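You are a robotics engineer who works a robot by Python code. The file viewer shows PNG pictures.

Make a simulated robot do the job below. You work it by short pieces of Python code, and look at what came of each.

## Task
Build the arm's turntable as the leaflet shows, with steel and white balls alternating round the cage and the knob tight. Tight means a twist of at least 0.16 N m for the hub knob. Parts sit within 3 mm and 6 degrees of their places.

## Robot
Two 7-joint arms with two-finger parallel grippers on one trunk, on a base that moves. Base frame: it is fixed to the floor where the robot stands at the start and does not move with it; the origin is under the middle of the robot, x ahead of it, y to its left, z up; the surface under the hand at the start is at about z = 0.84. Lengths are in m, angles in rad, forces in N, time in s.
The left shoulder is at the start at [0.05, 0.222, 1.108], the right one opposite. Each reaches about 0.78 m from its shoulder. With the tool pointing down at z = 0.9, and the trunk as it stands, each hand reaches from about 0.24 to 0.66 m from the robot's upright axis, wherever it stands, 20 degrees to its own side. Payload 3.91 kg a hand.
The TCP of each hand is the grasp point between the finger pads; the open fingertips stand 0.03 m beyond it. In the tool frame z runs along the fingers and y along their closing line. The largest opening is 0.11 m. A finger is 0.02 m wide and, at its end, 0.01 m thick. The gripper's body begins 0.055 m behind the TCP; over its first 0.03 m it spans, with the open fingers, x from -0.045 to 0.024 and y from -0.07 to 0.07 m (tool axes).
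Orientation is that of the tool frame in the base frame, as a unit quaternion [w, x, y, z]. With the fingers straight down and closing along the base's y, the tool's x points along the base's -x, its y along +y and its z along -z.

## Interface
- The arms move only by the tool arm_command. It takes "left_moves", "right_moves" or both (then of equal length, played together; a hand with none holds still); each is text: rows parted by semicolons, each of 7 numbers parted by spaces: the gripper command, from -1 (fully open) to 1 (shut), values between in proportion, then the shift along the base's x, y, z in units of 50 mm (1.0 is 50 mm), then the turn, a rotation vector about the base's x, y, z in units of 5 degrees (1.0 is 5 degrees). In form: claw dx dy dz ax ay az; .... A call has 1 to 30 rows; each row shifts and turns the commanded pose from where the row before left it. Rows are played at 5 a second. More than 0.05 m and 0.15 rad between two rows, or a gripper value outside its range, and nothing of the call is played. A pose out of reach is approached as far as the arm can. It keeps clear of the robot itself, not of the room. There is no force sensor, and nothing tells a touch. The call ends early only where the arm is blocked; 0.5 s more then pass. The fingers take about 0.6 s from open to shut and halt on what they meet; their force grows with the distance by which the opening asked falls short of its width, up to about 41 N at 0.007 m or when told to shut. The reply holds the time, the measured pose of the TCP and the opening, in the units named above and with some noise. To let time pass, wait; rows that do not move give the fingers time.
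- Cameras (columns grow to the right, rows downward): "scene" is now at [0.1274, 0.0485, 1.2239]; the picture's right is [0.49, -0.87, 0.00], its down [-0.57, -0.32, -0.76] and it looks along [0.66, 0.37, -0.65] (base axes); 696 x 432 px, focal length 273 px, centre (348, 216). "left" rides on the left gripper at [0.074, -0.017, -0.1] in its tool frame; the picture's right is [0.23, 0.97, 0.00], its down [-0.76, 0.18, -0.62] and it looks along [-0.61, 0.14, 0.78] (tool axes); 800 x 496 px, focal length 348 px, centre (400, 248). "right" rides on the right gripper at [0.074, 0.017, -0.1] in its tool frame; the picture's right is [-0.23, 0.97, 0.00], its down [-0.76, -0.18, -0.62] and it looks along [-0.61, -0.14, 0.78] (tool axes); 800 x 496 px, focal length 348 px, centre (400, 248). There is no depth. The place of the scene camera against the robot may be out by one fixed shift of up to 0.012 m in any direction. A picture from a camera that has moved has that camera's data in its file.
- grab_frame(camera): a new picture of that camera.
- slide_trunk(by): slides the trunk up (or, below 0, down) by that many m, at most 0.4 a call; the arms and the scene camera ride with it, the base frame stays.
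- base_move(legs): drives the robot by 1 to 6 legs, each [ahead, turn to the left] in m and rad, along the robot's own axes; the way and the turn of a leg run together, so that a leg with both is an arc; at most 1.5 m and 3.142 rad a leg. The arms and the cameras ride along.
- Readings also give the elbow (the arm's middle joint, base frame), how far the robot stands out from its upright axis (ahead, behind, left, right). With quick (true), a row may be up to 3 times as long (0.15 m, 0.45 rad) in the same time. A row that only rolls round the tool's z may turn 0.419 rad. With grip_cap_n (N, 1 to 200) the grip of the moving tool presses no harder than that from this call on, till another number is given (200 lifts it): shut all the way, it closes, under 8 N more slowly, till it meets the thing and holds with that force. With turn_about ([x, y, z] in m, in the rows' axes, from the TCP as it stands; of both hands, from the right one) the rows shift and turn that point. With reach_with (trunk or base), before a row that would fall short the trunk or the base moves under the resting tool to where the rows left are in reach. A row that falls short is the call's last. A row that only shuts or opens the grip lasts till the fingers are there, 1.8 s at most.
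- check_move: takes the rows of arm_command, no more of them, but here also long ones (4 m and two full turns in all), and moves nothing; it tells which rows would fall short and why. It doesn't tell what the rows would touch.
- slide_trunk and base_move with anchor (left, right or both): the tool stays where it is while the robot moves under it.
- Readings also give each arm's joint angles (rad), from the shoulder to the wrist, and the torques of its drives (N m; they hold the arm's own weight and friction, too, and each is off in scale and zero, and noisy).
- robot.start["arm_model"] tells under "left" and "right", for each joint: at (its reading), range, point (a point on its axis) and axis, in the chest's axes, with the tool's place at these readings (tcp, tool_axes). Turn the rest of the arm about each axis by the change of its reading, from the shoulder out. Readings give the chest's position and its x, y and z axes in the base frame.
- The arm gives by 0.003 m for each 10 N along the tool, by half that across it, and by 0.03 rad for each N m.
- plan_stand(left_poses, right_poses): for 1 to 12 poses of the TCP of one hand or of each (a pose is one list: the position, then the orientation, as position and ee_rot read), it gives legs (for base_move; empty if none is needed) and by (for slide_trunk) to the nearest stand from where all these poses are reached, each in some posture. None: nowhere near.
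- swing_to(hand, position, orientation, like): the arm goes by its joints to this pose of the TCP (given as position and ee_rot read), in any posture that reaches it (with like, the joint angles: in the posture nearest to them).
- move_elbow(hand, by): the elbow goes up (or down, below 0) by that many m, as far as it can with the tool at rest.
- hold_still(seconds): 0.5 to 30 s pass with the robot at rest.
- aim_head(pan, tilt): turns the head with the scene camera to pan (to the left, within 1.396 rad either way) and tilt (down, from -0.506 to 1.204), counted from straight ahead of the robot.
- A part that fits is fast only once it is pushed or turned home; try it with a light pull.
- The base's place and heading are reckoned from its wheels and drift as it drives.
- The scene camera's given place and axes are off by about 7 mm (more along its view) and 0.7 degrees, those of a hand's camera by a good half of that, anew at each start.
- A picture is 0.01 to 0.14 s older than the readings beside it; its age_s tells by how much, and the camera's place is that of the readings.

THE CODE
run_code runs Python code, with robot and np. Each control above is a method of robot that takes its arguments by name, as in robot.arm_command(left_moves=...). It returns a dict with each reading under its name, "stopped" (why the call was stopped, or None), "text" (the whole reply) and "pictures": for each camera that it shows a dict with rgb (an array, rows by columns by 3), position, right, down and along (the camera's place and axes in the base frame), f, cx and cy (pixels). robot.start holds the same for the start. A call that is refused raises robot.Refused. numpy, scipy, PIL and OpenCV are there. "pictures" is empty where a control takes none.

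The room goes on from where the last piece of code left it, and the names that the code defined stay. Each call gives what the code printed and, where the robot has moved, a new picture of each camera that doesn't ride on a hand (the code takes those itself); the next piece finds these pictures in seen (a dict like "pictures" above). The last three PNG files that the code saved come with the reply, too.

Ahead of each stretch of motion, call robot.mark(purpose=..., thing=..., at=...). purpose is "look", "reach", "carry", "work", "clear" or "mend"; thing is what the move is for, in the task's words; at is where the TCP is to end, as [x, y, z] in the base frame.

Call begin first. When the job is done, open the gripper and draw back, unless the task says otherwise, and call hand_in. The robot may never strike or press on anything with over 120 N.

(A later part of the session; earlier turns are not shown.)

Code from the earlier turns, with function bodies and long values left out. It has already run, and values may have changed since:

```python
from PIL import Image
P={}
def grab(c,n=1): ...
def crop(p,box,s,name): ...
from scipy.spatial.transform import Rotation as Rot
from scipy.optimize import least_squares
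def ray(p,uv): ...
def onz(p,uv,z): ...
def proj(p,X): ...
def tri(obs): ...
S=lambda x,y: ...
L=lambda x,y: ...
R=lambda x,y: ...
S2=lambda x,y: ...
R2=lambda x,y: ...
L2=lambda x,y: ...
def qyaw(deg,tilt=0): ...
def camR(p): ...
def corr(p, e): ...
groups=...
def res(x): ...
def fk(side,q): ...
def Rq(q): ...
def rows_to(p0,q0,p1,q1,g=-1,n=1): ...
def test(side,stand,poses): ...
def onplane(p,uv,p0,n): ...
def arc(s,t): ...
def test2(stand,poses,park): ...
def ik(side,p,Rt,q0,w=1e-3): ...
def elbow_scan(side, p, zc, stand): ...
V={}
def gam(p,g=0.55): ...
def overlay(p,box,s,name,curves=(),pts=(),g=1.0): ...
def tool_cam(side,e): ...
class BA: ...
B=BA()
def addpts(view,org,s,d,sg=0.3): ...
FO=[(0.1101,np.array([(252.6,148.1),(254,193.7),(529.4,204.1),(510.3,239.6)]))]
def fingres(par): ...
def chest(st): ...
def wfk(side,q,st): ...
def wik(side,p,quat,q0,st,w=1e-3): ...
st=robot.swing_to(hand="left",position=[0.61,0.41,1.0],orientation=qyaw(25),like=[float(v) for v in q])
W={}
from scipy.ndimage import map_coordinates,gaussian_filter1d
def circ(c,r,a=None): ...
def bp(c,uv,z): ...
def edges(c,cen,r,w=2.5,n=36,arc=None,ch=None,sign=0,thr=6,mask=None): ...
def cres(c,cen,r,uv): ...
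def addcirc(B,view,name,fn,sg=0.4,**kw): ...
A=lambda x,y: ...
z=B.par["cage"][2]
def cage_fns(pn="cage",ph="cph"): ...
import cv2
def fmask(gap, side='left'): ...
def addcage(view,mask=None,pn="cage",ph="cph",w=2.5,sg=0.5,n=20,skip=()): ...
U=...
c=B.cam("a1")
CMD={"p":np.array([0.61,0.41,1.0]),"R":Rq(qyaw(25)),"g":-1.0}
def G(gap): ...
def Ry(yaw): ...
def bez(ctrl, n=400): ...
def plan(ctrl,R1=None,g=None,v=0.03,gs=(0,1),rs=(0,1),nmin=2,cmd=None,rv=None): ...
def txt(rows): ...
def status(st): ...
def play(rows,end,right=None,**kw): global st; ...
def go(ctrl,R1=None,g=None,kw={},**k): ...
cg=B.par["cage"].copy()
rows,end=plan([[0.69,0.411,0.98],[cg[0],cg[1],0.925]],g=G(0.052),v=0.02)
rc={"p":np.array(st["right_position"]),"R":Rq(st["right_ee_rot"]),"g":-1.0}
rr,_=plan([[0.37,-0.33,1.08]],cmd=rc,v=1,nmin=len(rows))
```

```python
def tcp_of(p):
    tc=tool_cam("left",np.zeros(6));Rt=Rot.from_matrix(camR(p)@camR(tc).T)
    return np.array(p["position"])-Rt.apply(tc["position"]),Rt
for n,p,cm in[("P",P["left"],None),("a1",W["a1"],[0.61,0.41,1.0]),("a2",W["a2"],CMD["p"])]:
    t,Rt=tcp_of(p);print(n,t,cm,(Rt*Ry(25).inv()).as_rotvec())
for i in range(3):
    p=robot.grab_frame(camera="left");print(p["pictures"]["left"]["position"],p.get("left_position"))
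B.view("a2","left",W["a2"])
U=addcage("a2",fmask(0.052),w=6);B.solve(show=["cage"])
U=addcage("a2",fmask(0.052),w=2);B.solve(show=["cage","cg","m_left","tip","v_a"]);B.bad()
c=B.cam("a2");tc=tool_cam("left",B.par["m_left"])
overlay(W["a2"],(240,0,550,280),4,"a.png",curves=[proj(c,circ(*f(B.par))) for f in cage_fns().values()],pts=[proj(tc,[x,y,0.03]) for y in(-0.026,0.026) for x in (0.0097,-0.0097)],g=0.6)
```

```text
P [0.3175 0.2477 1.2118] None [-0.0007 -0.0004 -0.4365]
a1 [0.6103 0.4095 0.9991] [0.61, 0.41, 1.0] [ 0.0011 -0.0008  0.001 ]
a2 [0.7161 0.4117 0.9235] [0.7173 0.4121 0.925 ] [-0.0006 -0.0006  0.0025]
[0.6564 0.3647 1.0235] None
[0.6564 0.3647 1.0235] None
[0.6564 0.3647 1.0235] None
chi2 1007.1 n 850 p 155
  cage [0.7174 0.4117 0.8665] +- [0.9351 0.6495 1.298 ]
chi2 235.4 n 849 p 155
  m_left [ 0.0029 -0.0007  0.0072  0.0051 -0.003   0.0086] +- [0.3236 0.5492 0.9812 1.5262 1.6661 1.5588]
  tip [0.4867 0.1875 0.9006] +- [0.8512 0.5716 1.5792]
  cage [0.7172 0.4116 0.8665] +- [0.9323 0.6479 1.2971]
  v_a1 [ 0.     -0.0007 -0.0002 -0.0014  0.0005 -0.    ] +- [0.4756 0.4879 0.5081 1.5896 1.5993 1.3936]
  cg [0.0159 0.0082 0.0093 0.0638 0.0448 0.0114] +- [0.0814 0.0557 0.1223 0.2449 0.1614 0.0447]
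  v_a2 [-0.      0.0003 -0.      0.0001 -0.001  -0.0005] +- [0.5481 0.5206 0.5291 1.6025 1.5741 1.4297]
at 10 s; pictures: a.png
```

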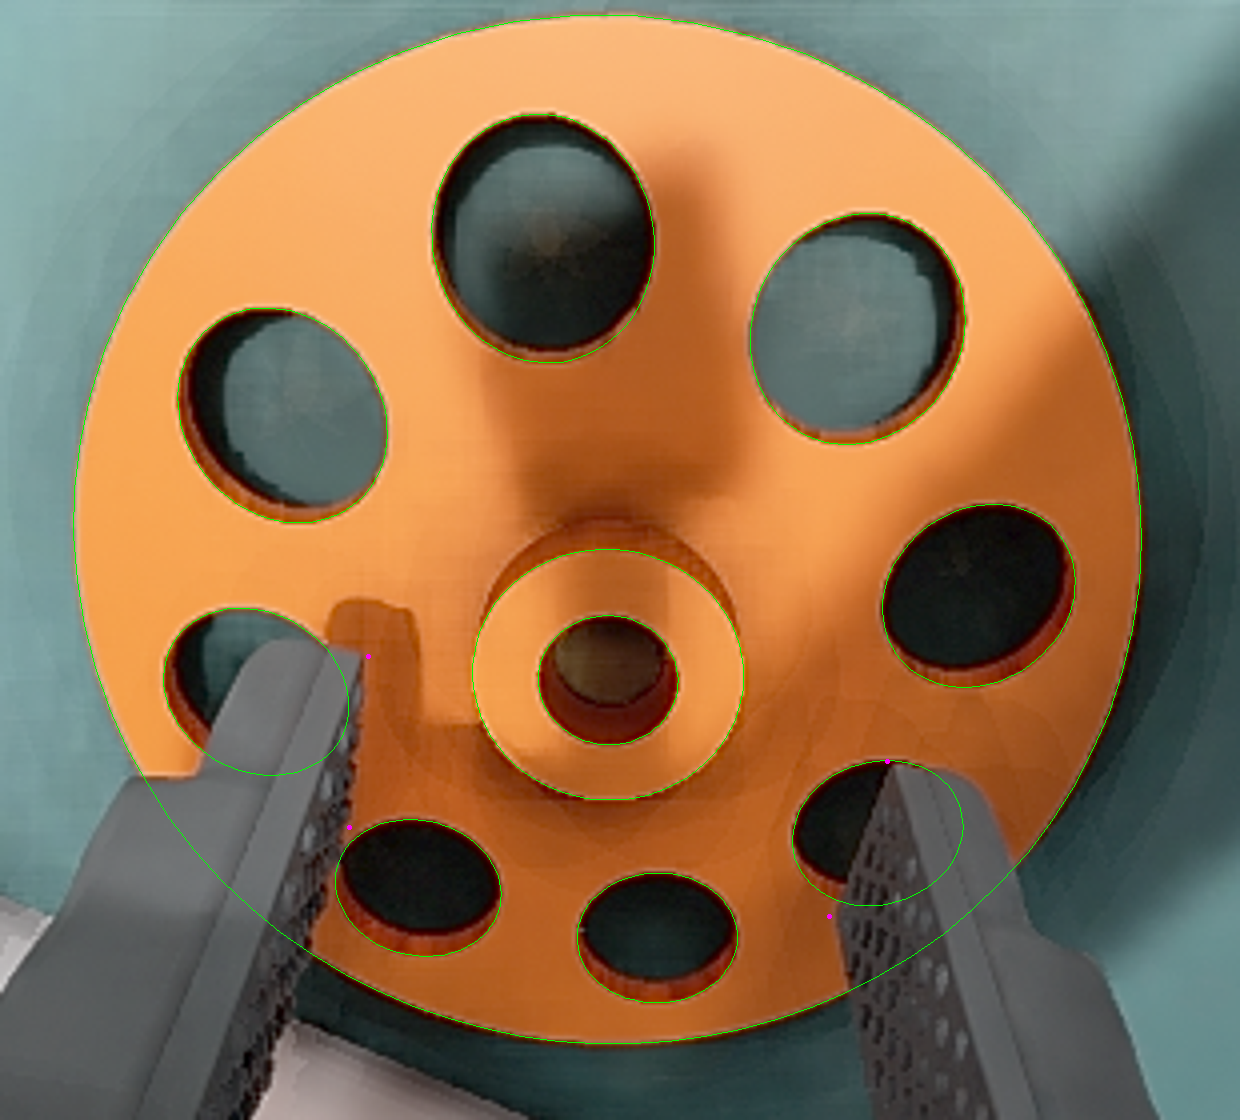

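```python
FO.append((0.052,np.array([(330.7,163.7),(326.6,206.2),(463.3,191),(449.5,229)])))
B.prior["fing"]=(np.array([0,0.01,0.03,0]),np.array([0.0005,0.0004,0.0005,0.0015]))
B.solve(show=["cage","cg","m_left","tip","fing","s_"]);print(fingres(B.par))
bc=np.mean([B.par[k] for k in groups[0]],0);print("screw centre",bc)
# ring: clicks in the left start picture (b.png at 4x from 250,90) and in the right one
cl=B.cam("Pleft");cr=B.cam("Pright");cv_=B.cam("Vleft")
for z in (0.846,0.850,0.854,0.858):
    o=[]
    for c,pts_ in[(cl,[L(123,315),L(500,350),L(290,153),L(330,500)]),(cr,[R(140,490),R(677,320),R(470,146)])]:
        o+=list(np.linalg.norm(bp(c,pts_,z)[:,:2]-bc[:2],axis=1))
    print(z,np.array(o))
```

```text
chi2 237.0 n 857 p 155
  m_left [ 0.0029 -0.0004  0.0056  0.005  -0.0032  0.0087] +- [0.2973 0.5382 0.8862 1.5226 1.6223 1.464 ]
  s_fl [0.543  0.2605 0.8441] +- [0.8749 0.5924 1.5577]
  s_fr [0.5589 0.1292 0.8441] +- [0.9911 0.5977 1.5655]
  s_nl [0.4116 0.2443 0.8441] +- [0.7618 0.6792 1.5646]
  s_nr [0.4275 0.113  0.8441] +- [0.8478 0.6798 1.5716]
  tip [0.486  0.1873 0.9021] +- [0.8233 0.5606 1.5229]
  cage [0.7166 0.4111 0.868 ] +- [0.9073 0.6334 1.2282]
  fing [0.     0.0097 0.03   0.0017] +- [0.4761 0.1085 0.4922 0.4758]
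  cg [0.0159 0.0082 0.0093 0.0637 0.0448 0.0114] +- [0.0813 0.0556 0.1223 0.2445 0.1611 0.0447]
[ 0.1894 -0.1021  0.768  -1.3164  0.1988  0.1422  0.211   1.4383  0.0782  0.278  -0.7277  0.0515  0.1854 -0.3731 -1.0257  0.0497]
screw centre [0.4852 0.1868 0.8441]
0.846 [0.0683 0.0665 0.0637 0.0726 0.0638 0.0706 0.0652]
0.85 [0.067  0.0666 0.0651 0.07   0.0648 0.0685 0.0658]
0.854 [0.0658 0.0667 0.0665 0.0674 0.0658 0.0665 0.0664]
0.858 [0.0647 0.0669 0.0679 0.0648 0.0668 0.0645 0.0671]
at 10 s; pictures: none, as the robot has not moved
```

```python
B.add("ring",[bc[0],bc[1],0.855]);B.add("rr",[0.0665,0.055,0.035])
B.extra["conc"]=lambda p:np.r_[(np.mean([p[k][:2] for k in groups[0]],0)-p["ring"][:2])/0.0002,(p["tip"][:2]-p["ring"][:2])/0.0003]
def far(view,cen):
    c=B.cam(view);d=cen[:2]-c["position"][:2];return np.degrees(np.arctan2(d[1],d[0]))
for v in("Pleft","Pright","Vleft","Pscene","Vscene"):
    az=far(v,B.par["ring"])
    m=fmask(0.11) if "left" in v else None
    addcirc(B,v,"ringo",lambda p:(p["ring"],p["rr"][0]),0.5,w=2,n=36,arc=(az-180,az+170) if v!="Pright" else (az-20,az+215),ch=[.33,.33,.33],sign=-1,thr=15,mask=m)
B.solve(show=["ring","rr","tip","cage"]);B.bad()
def basecurves(c):
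    g=B.par["ring"];t=B.par["tip"]
    return [proj(c,circ(g,r)) for r in B.par["rr"]]+[proj(c,circ([g[0],g[1],t[2]],0.0035)),proj(c,circ([g[0],g[1],t[2]-0.010],0.0075)),proj(c,circ(g,0.0075))]
overlay(P["right"],(500,20,670,180),7,"a.png",curves=basecurves(B.cam("Pright")))
overlay(P["left"],(270,115,390,225),9,"b.png",curves=basecurves(B.cam("Pleft")))
overlay(V["scene"],(300,235,390,310),12,"c.png",curves=basecurves(B.cam("Vscene")))
```

```text
chi2 262.0 n 1033 p 161
  tip [0.4857 0.1871 0.903 ] +- [0.7993 0.5428 1.4449]
  cage [0.7166 0.4111 0.8679] +- [0.9052 0.6306 1.2259]
  ring [0.4855 0.187  0.8544] +- [0.79   0.5365 1.4698]
  rr [0.0663 0.055  0.035 ] +- [   0.2072 1000.     1000.    ]
at 10 s; pictures: a.png, b.png, c.png
```

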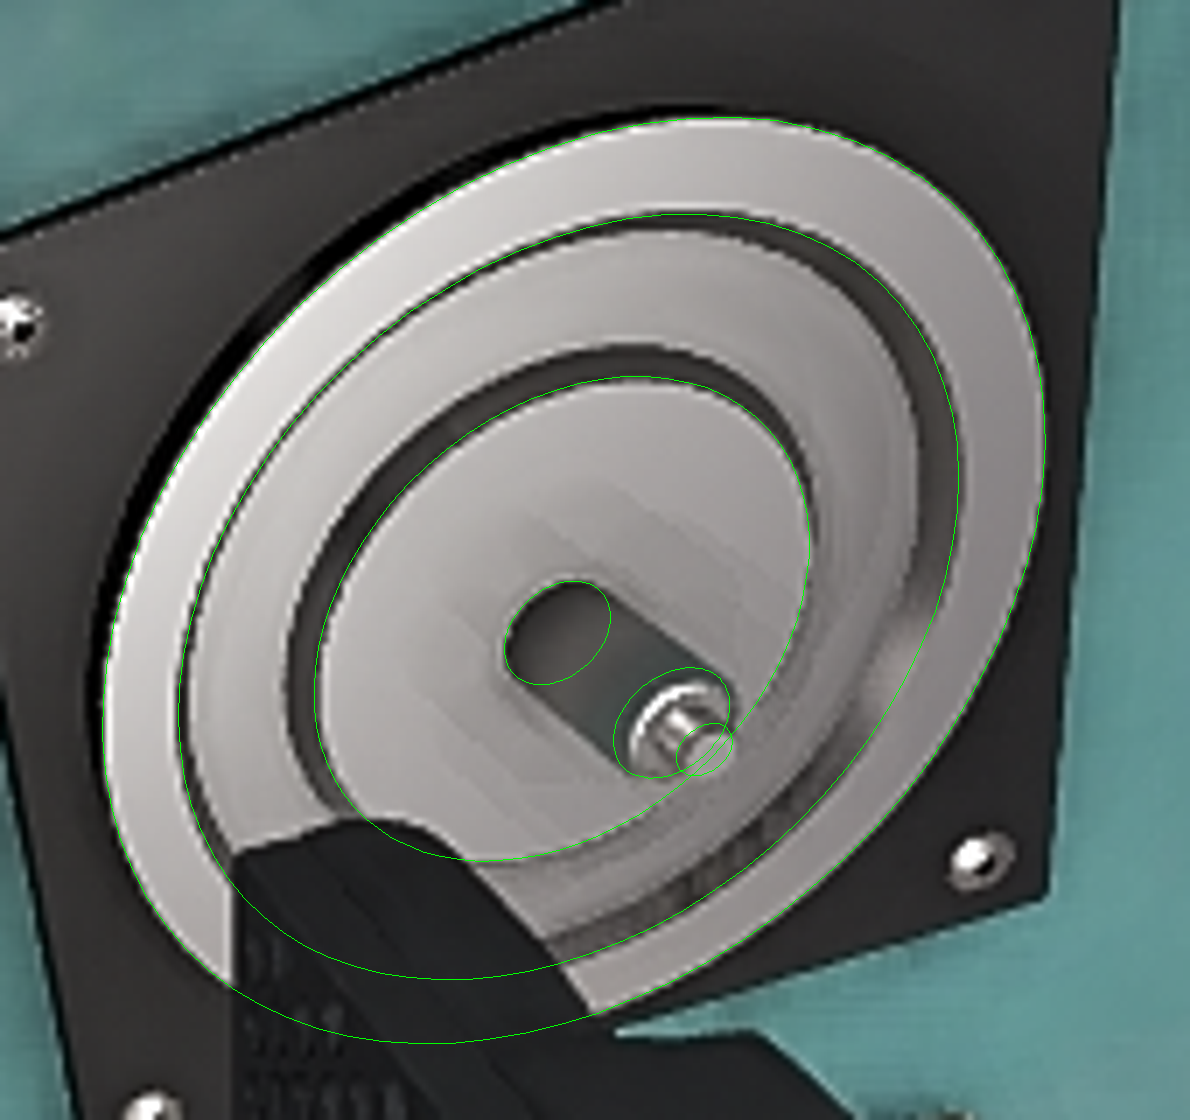

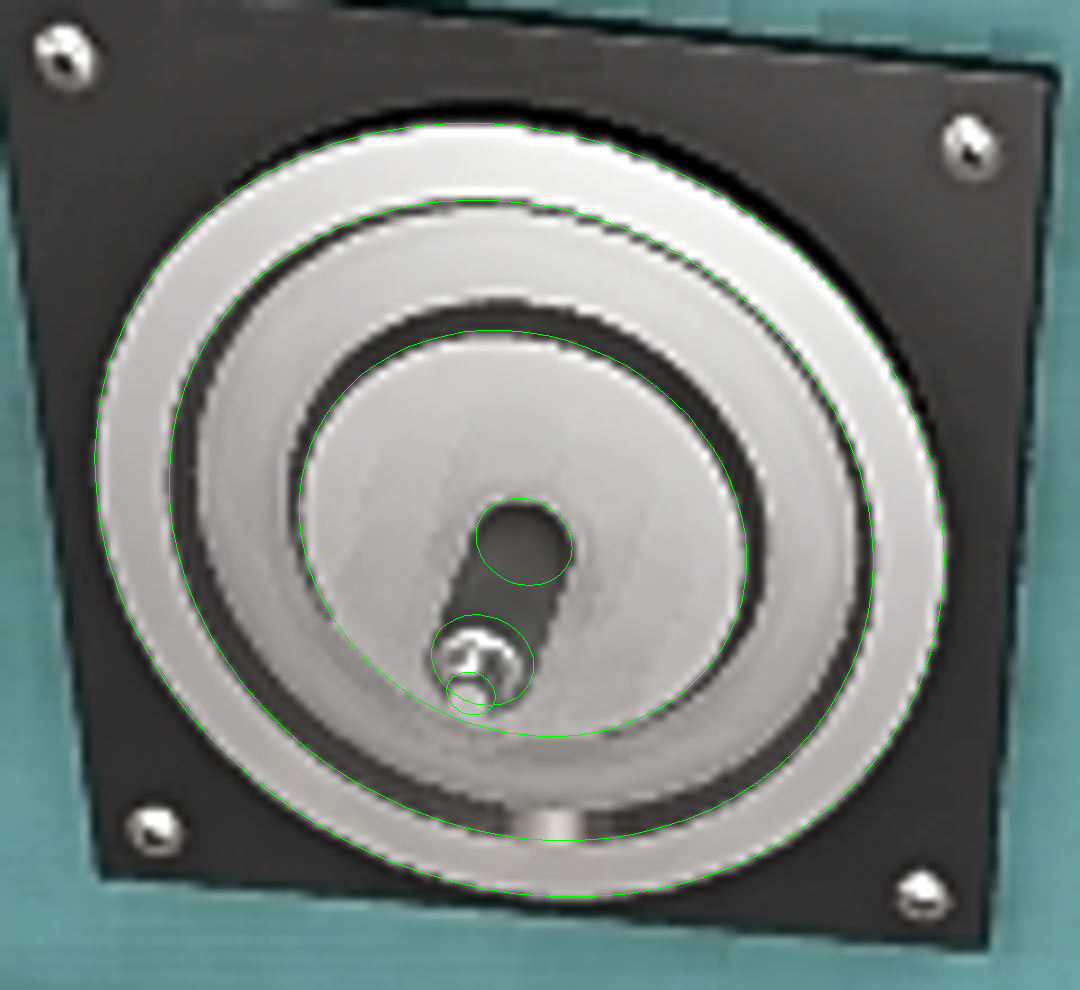

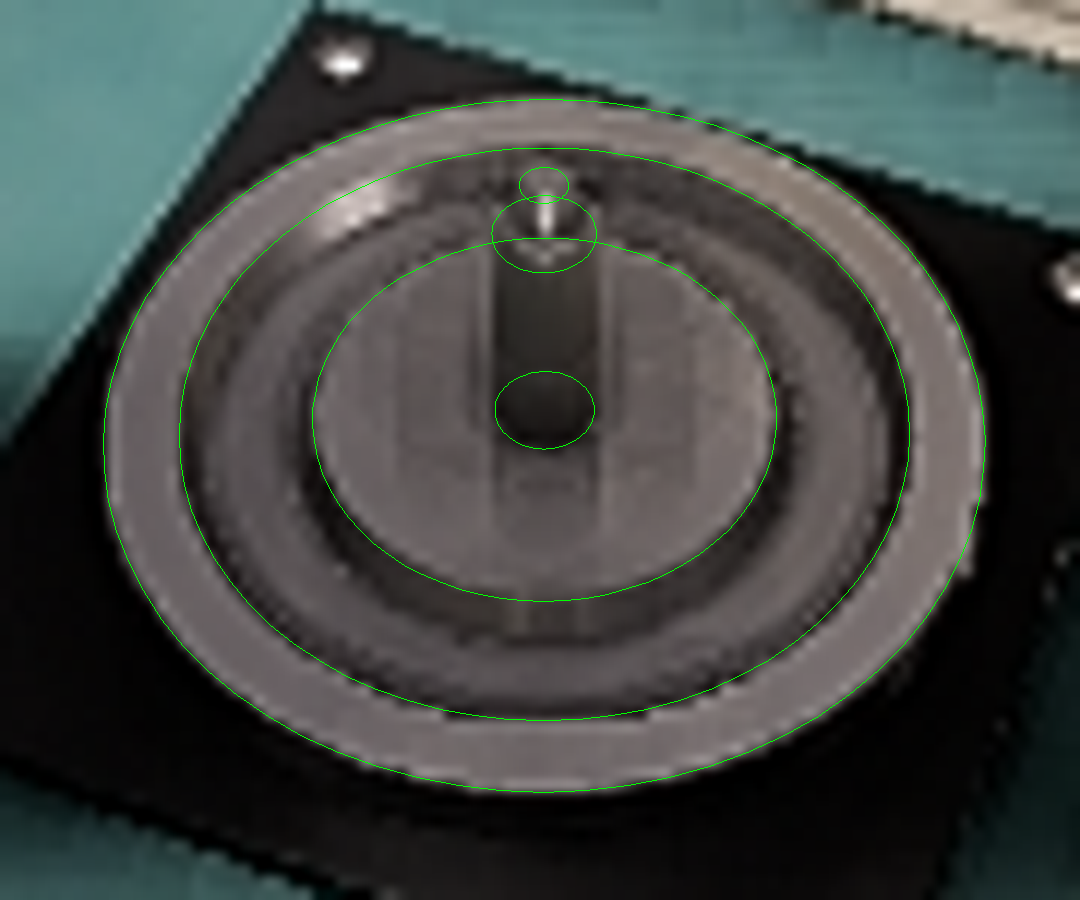

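```python
_plan=plan
def plan(ctrl,R1=None,g=None,gs=(0,1),cmd=None,**k):
    cmd=cmd or CMD
    rows,end=_plan(ctrl,R1,g,gs=gs,cmd=cmd,**k)
    g0,g1=cmd["g"],end["g"];m=max(1,int(abs(g1-g0)*0.055/0.006))
    for r in rows:
        r[0]=g0+(g1-g0)*np.ceil(m*(r[0]-g0)/(g1-g0)-1e-9)/m if g1!=g0 else g0
    return rows,end
def grip(g,n=1): 
    return [[g,0,0,0,0,0,0]]*n
cg=B.par["cage"].copy()
rows,end=plan([[cg[0]+0.0008,cg[1]+0.0001,0.8913]],g=G(0.042),v=0.012)
end["g"]=1.0
play(rows+grip(rows[-1][0])+grip(1.0),end)
W["a3"]=grab("left",3);overlay(W["a3"],(200,0,600,320),3,"a.png",g=0.7)
```

```text
t 12.1 stopped None p [0.7171 0.4111 0.8925] err mm [-0.3 -0.1  1.2] rot err [ 0.    -0.002  0.001] gap 0.0304 
   q [1.293, 1.059, -1.138, 0.799, -1.799, 1.609, -2.723] tau [10.52, 2.85, 4.19, 1.86, 0.02, 0.01, 0.06] chest z 1.1113
at 12 s; pictures: scene, a.png
```

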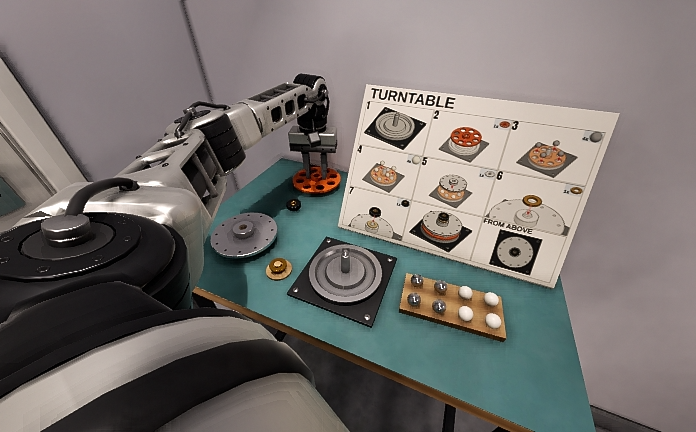

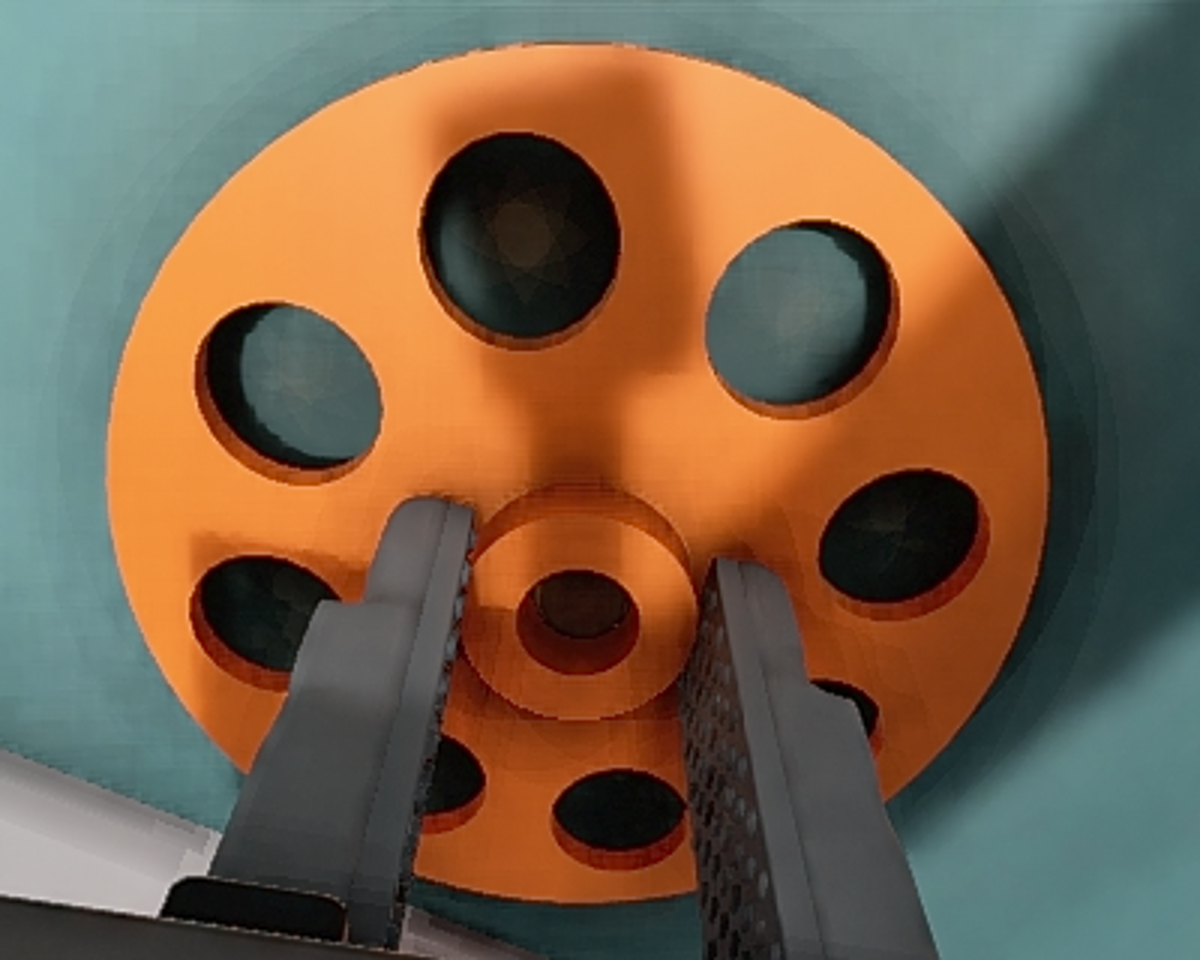

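```python
def into(c,pos,Rm):
    q=dict(c);q["position"]=Rm.T@(np.array(c["position"])-pos)
    for k in("right","down","along"): q[k]=Rm.T@np.array(c[k])
    return q
def oR(x): return (Rot.from_rotvec([x[3],x[4],0])*Rot.from_euler('z',x[5])).as_matrix()
def fit_obj(c,model,x0,mask=None,ws=(5,2,1.5),tilt=0.05,zs=None,verbose=True):
    # model(az): list of (centre, radius, edge options); x = position, tilt x, tilt y, spin
    x=np.array(x0,float);x00=x.copy()
    for w in ws:
        q=into(c,x[:3],oR(x));az=np.degrees(np.arctan2(-q["position"][1],-q["position"][0]))
        M=model(az);U=[edges(q,np.array(cen,float),r,w=w,mask=mask,**kw) for cen,r,kw in M]
        def f(x):
            q=into(c,x[:3],oR(x))
            return np.concatenate([cres(q,np.array(cen,float),r,u)/0.4 for (cen,r,_),u in zip(M,U) if len(u)]+[x[3:5]/tilt,[(x[5]-x00[5])/1.0],[(x[2]-x00[2])/(zs or 1)]])
        s=least_squares(f,x,loss='soft_l1',x_scale=[.001]*3+[.01]*3);x=s.x
    if verbose: print("  fit n",len(s.fun),"rms px",round(float(np.sqrt(np.mean(s.fun**2))*0.4),2),"x",x)
    q=into(c,x[:3],oR(x))
    return x,[proj(q,circ(np.array(cen,float),r)) for cen,r,_ in M],np.vstack(U)
def cage_model(az,holes=range(8),hub=True):
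    g=B.par["cg"];M=[([0,0,-g[2]],g[3],dict(arc=(az-80,az+80),n=30,ch=[1,0,-0.6],sign=-1))]
    if hub: M+=[([0,0,0],g[0],dict(arc=(az+115,az+245),n=16,ch=[1,1,0],sign=-1)),([0,0,0],g[1],dict(n=20,ch=[1,.7,0],sign=1))]
    for k in holes: M.append(([g[4]*np.cos(k*np.pi/4),g[4]*np.sin(k*np.pi/4),-g[2]],g[5],dict(n=20,ch=[1,.7,0],sign=1)))
    return M
def handcam(p):
    # the left camera in the hand's upright frame: origin TCP, axes = base axes at yaw 0
    tc=tool_cam("left",B.par["m_left"]);q=into(tc,np.zeros(3),np.diag([-1.,1,-1]));q["rgb"]=p["rgb"];return q
for n,gap,z in[("a2",0.053,-0.056),("a3",0.032,-0.0245)]:
    x,cv,U=fit_obj(handcam(W[n]),cage_model,[0,0,z,0,0,np.radians(-24.3)],fmask(gap),ws=(6,3,1.5))
overlay(W["a3"],(200,0,600,320),3,"a.png",curves=cv,pts=U,g=0.7)
print(tcp_of(W["a3"])[0]);held=x
```

```text
fit n 183 rms px 0.24 x [ 0.     -0.0011 -0.0557  0.0018  0.0017 -0.4251]
  fit n 160 rms px 0.26 x [ 0.0007 -0.0002 -0.0237  0.002   0.0027 -0.426 ]
[0.7175 0.4121 0.8909]
at 12 s; pictures: a.png
```

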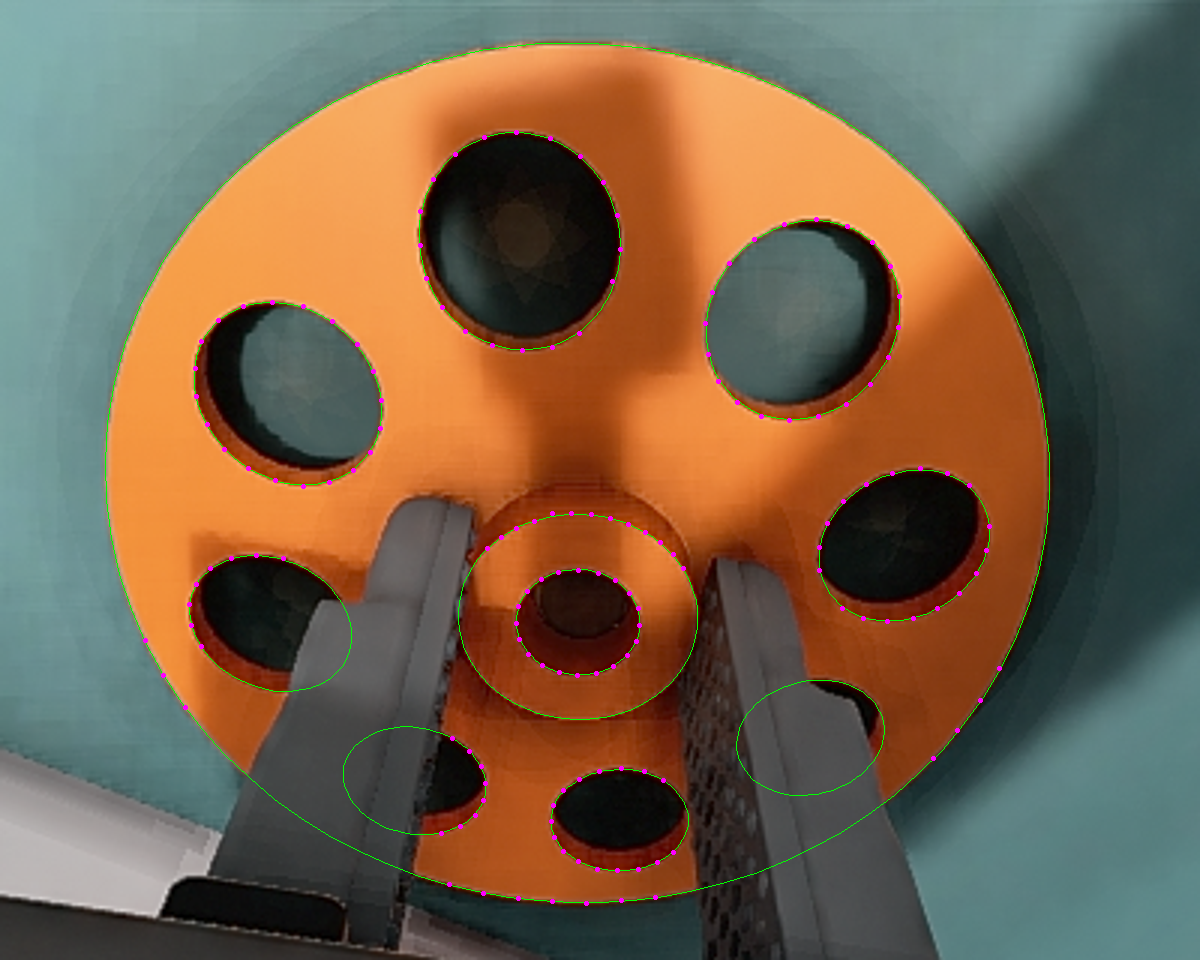

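```python
post=B.par["ring"].copy()
robot.mark(purpose="carry",thing="cage",at=[post[0],post[1],0.893])
p=CMD["p"].copy()
go([[p[0],p[1],0.925],[p[0],p[1],0.965],[0.51,0.40,0.975],[0.480,0.295,0.965]],R1=Ry(-13.6),v=0.025,rs=(0.3,1))
W["a4"]=grab("left",3);Image.fromarray(W["a4"]["rgb"]).save("a.png")
```

```text
t 16.3 stopped None p [0.4806 0.2962 0.9653] err mm [0.6 1.2 0.3] rot err [-0.004 -0.002  0.001] gap 0.0306 
   q [1.218, 1.756, -1.089, 2.227, -1.436, 1.634, -2.616] tau [3.0, 3.28, 4.96, -0.7, 0.06, -0.09, 0.0] chest z 1.1113
at 16 s; pictures: scene, a.png
```

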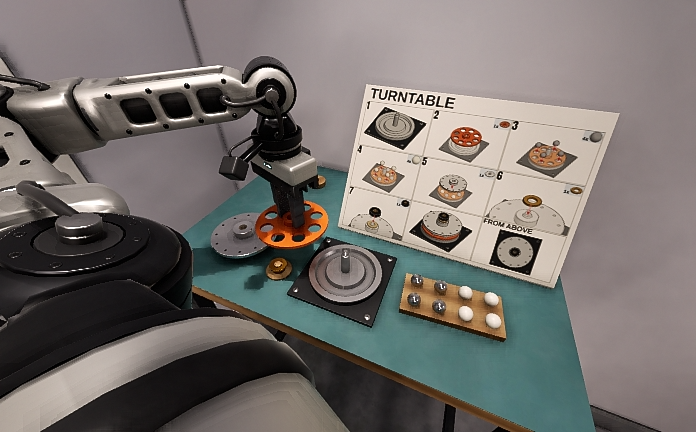

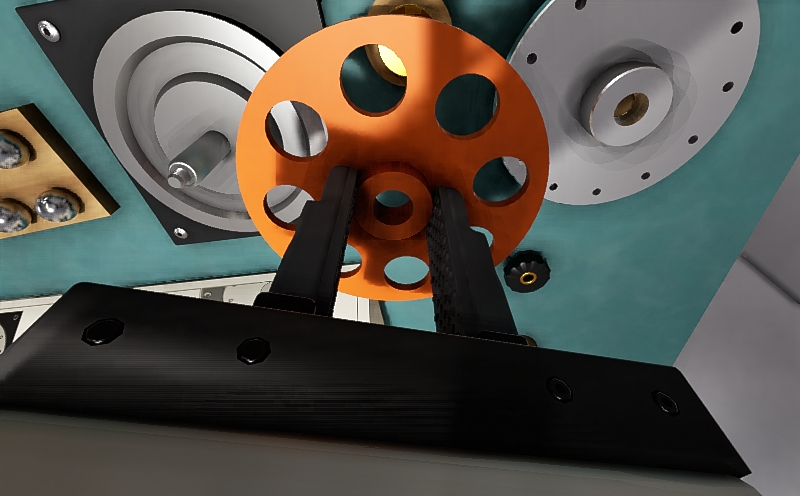

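```python
x,cv,U=fit_obj(handcam(W["a4"]),cage_model,held,fmask(0.032),ws=(3,1.5));held=x
B.view("a4","left",W["a4"]);c=B.cam("a4")
overlay(W["a4"],(20,0,280,260),5,"a.png",curves=basecurves(c),pts=[proj(c,B.par[k]) for k in groups[0]],g=0.8)
overlay(W["a4"],(490,0,780,310),4,"b.png",pts=[proj(c,B.par[k]) for k in ("plat","knob")],g=0.8)
overlay(W["a4"],(140,120,240,210),12,"c.png",g=0.9)
```

```text
fit n 149 rms px 0.45 x [ 0.0007 -0.0001 -0.0236  0.0014  0.0025 -0.4259]
at 16 s; pictures: a.png, b.png, c.png
```

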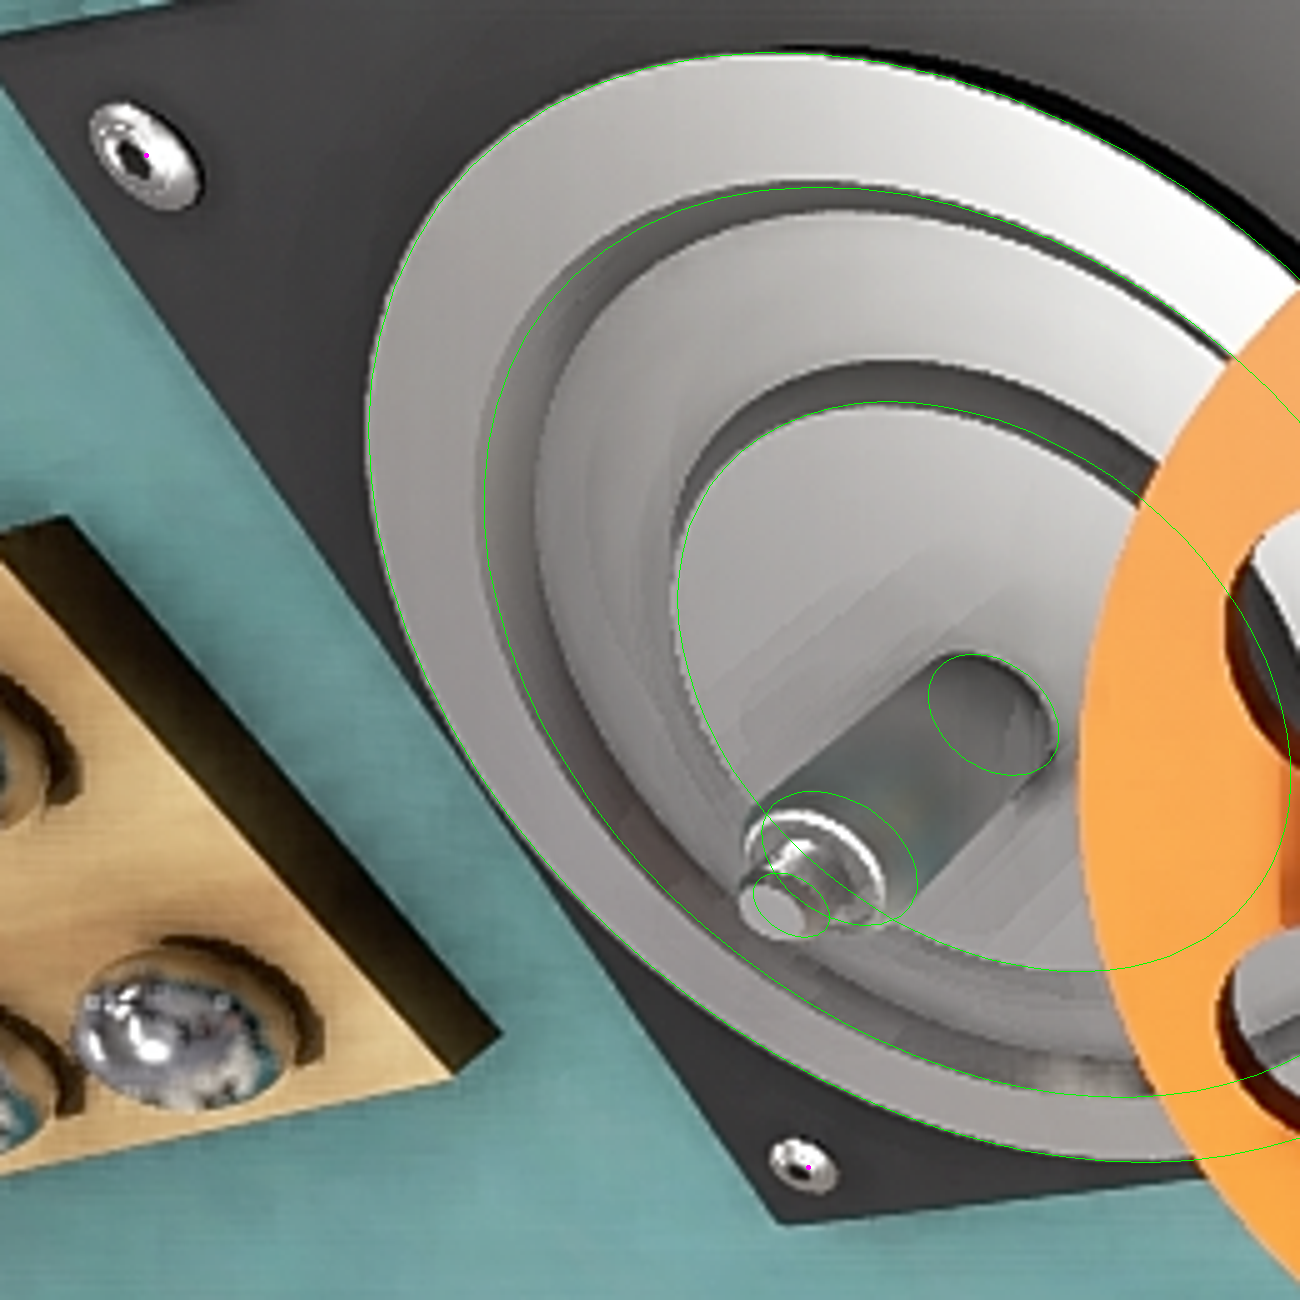

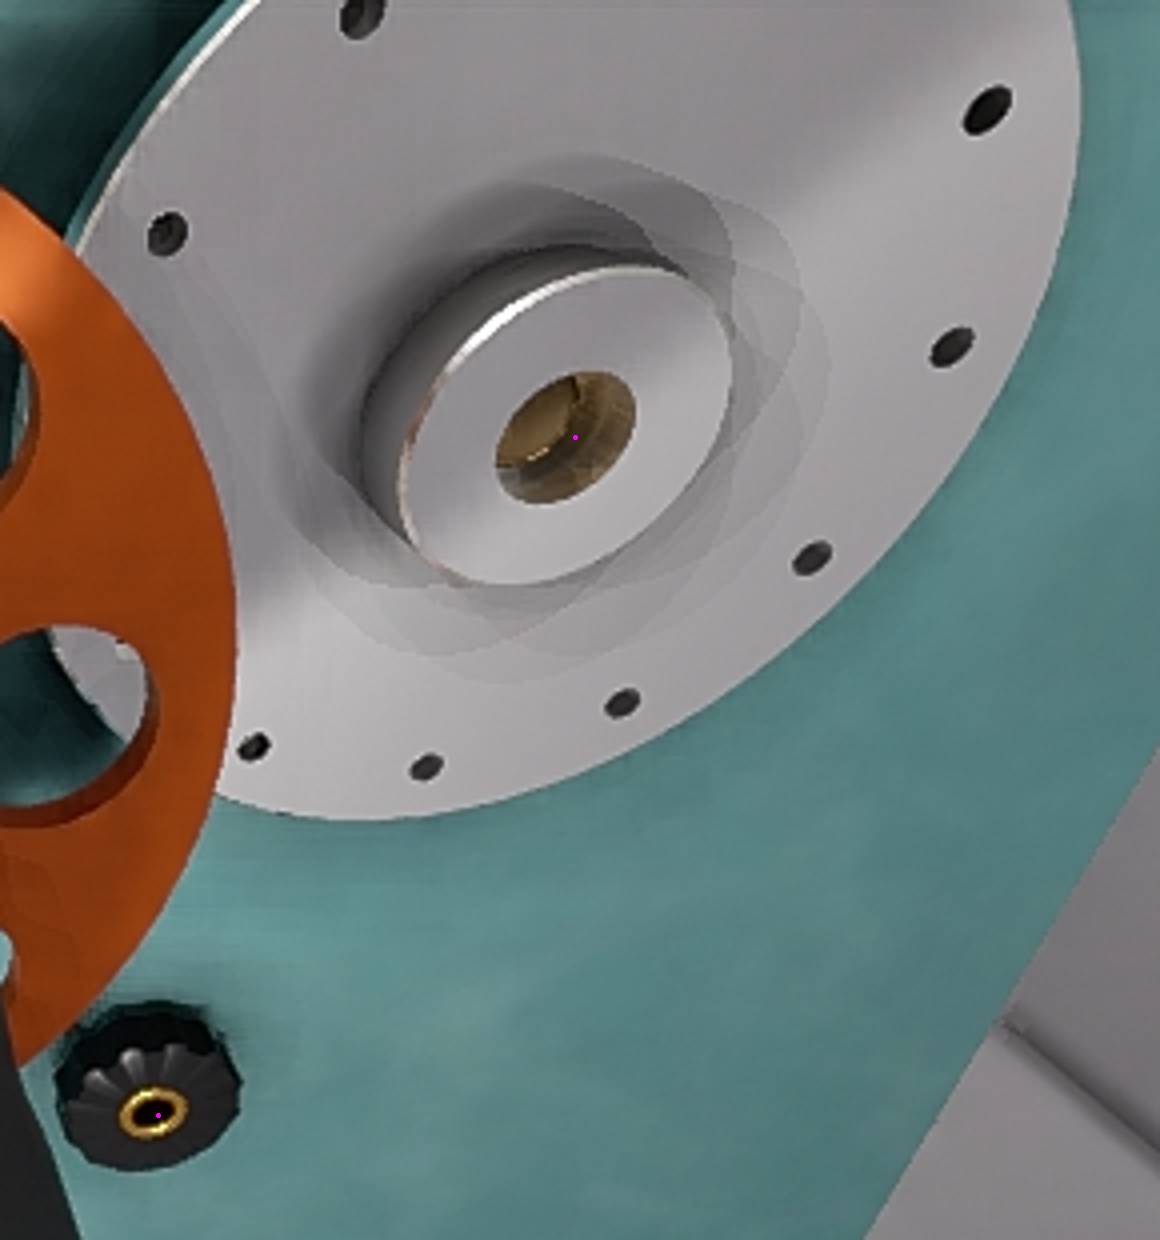

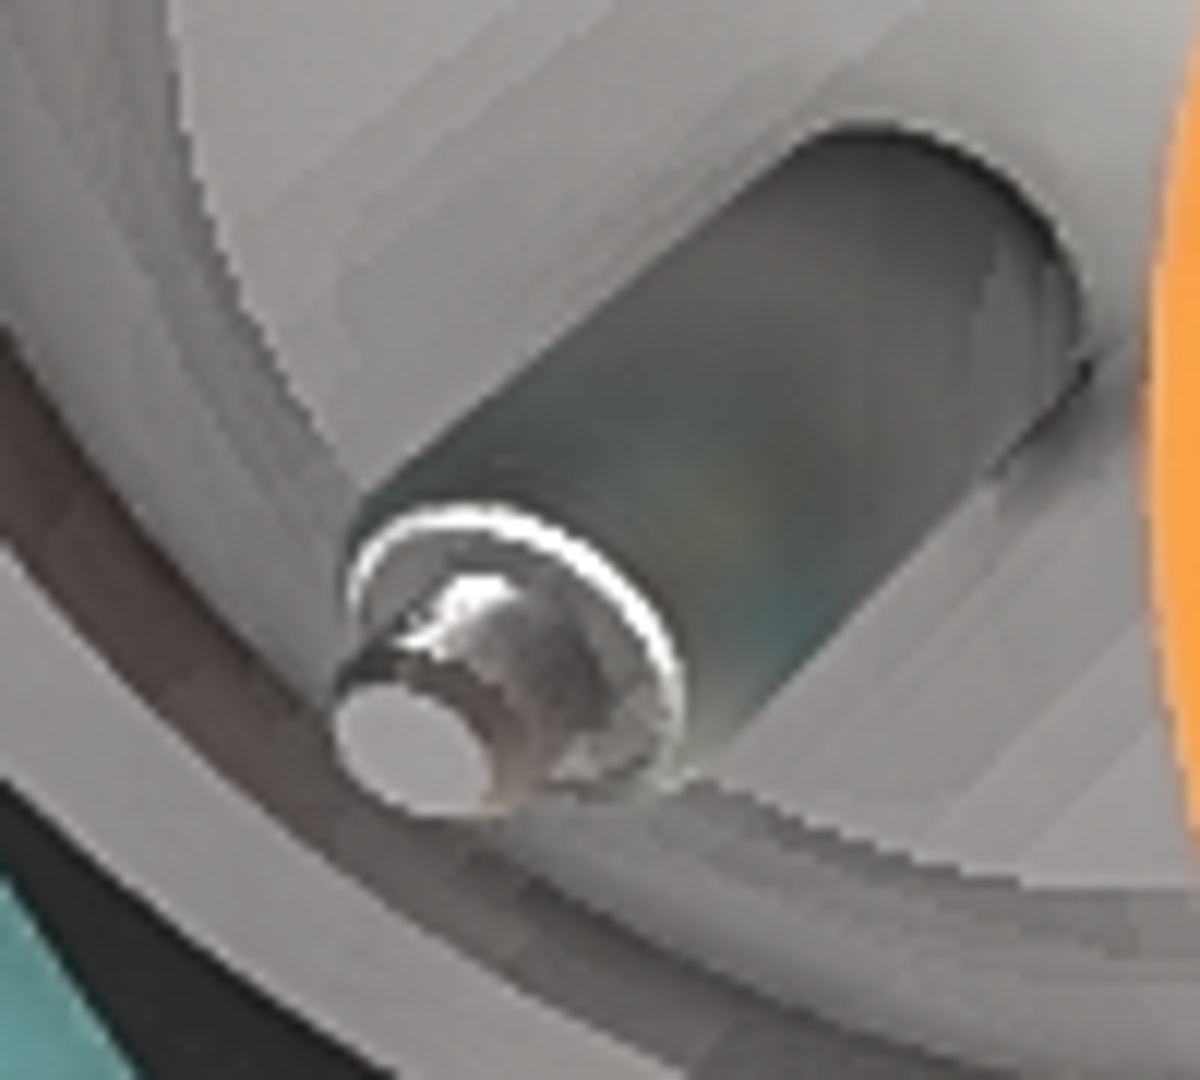

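```python
def cagemask(x=None,R=None,dz=None):
    m=np.zeros((496,800),np.uint8);x=held if x is None else x;hc=handcam(W["a4"])
    cv2.fillConvexPoly(m,cv2.convexHull(proj(hc,circ([x[0],x[1],x[2]-(dz or 0.011)],R or 0.067)).astype(np.int32)),1);return m>0
m4=cagemask()|fmask(0.032)
addpts("a4",(20,0),5,dict(s_nr=(146,156),s_fr=(803,1166)),0.5)
addpts("a4",(140,120),12,dict(tip=(417,750)))
addpts("a4",(490,0),4,dict(plat=(566,438),knob=(153,1113)))
addcirc(B,"a4","ringo",lambda p:(p["ring"],p["rr"][0]),0.5,w=2,n=72,ch=[.33,.33,.33],sign=-1,thr=15,mask=m4)
B.par["rr"][1]=0.0555
for v in("a4","Pleft","Pright"):
    az=far(v,B.par["ring"])
    addcirc(B,v,"ringi",lambda p:(p["ring"],p["rr"][1]),0.5,w=1.5,n=40,ch=[.33,.33,.33],sign=1,thr=12,mask=m4 if v=="a4" else None,arc=(az-170,az+170) if v!="Pright" else (az+20,az+190))
B.solve(show=["ring","rr","tip","plat","knob"]);B.bad()
c=B.cam("a4");pl=B.par["plat"];A=lambda x,y:(490+x/4,y/4)
hp=[A(167,233),A(253,747),A(427,767),A(622,703),A(812,557),A(951,347),A(987,110)]
for dz in(0.012,0.014,0.016):
    d=bp(c,hp,pl[2]-dz)[:,:2]-pl[:2];print(dz,np.linalg.norm(d,axis=1),np.degrees(np.arctan2(d[:,1],d[:,0]))%30)
for n,u,zz in[("hub",A(733,360),pl[2]),("bore",A(636,415),pl[2]),("R",A(1081,110),pl[2]-0.014),("R",A(360,820),pl[2]-0.014)]: print(n,np.linalg.norm(bp(c,[u],zz)[0,:2]-pl[:2]))
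```

```text
chi2 295.4 n 1193 p 167
  tip [0.4852 0.1865 0.9048] +- [0.7303 0.4556 1.1403]
  knob [0.6005 0.3975 0.8547] +- [0.7277 0.5052 1.1408]
  plat [0.4636 0.4155 0.8749] +- [0.6966 0.7566 1.3777]
  ring [0.4853 0.1867 0.8547] +- [0.7382 0.4558 1.1956]
  rr [0.0662 0.0555 0.035 ] +- [   0.1639    0.1445 1000.    ]
0.012 [0.0565 0.0552 0.0546 0.0539 0.0536 0.0538 0.0543] [6.8968 5.493  5.8335 6.0559 6.9554 7.5155 8.144 ]
0.014 [0.0558 0.0558 0.0558 0.0557 0.0555 0.0554 0.0555] [6.9652 6.8552 6.9918 6.6971 6.8853 6.7581 6.9096]
0.016 [0.055  0.0565 0.0571 0.0574 0.0573 0.0571 0.0566] [7.0354 8.1871 8.0982 7.2996 6.8197 6.0449 5.7257]
hub 0.019151327300883873
bore 0.008155251434008564
R 0.06472782087014481
R 0.06515404198515058
at 16 s; pictures: none, as the robot has not moved
```

```python
post=B.par["ring"].copy()
tg=post[:2]-Rot.from_euler('z',-13.6,degrees=True).apply([held[0],held[1],0])[:2]
go([[tg[0],tg[1]+0.01,0.968],[tg[0],tg[1],0.96],[tg[0],tg[1],0.938]],v=0.02)
W["a5"]=grab("left",3);B.view("a5","left",W["a5"]);c=B.cam("a5");print(tcp_of(W["a5"])[0])
overlay(W["a5"],(130,0,670,340),2.5,"a.png",curves=basecurves(c)[:2],pts=[proj(c,B.par[k]) for k in groups[0]+["tip"]],g=0.8)
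```

```text
t 18.6 stopped None p [0.4827 0.1888 0.9376] err mm [-1.9  1.8 -0.4] rot err [-0.004 -0.002  0.001] gap 0.0306 
   q [1.239, 1.384, -1.147, 2.304, -1.55, 1.681, -2.197] tau [5.51, 2.45, 5.09, -0.15, -0.12, -0.12, 0.04] chest z 1.1114
[0.4846 0.1863 0.9383]
at 19 s; pictures: scene, a.png
```

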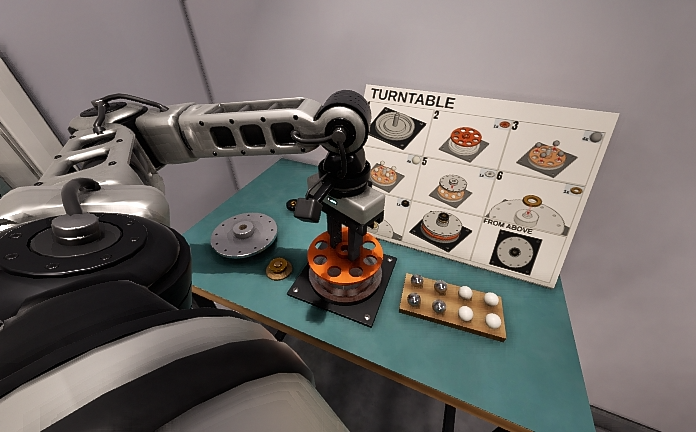

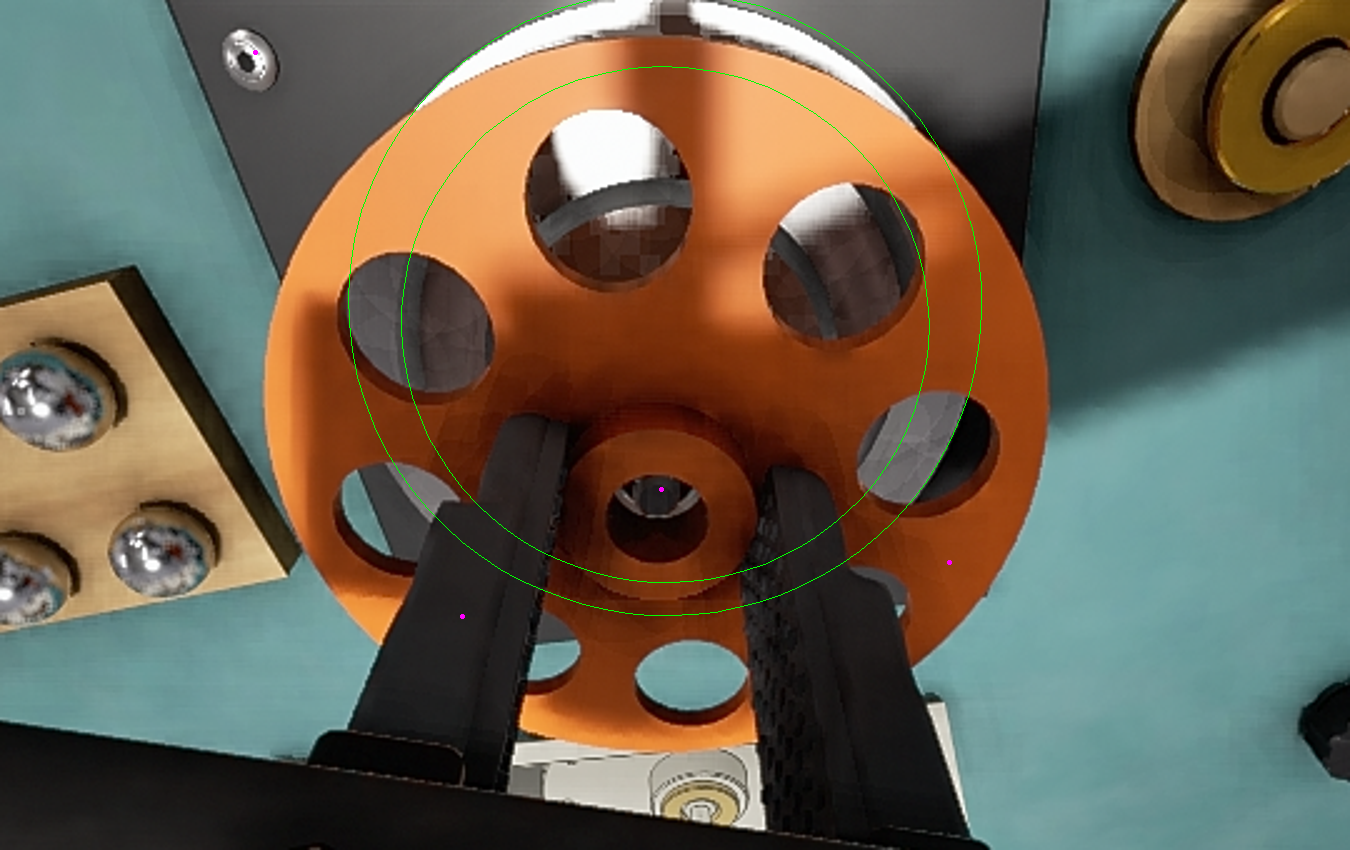

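```python
for k in B.views:
    if not k.startswith(("P","V")): B.prior["v_"+k]=(np.zeros(6),np.array([0.001]*3+[0.002]*3))
overlay(W["a5"],(365,175,425,235),16,"a.png",g=0.6)
overlay(W["a5"],(205,0,255,50),16,"b.png",g=0.8)
overlay(W["a5"],(560,0,720,110),8,"c.png",g=0.8)
```

```text
at 19 s; pictures: a.png, b.png, c.png
```

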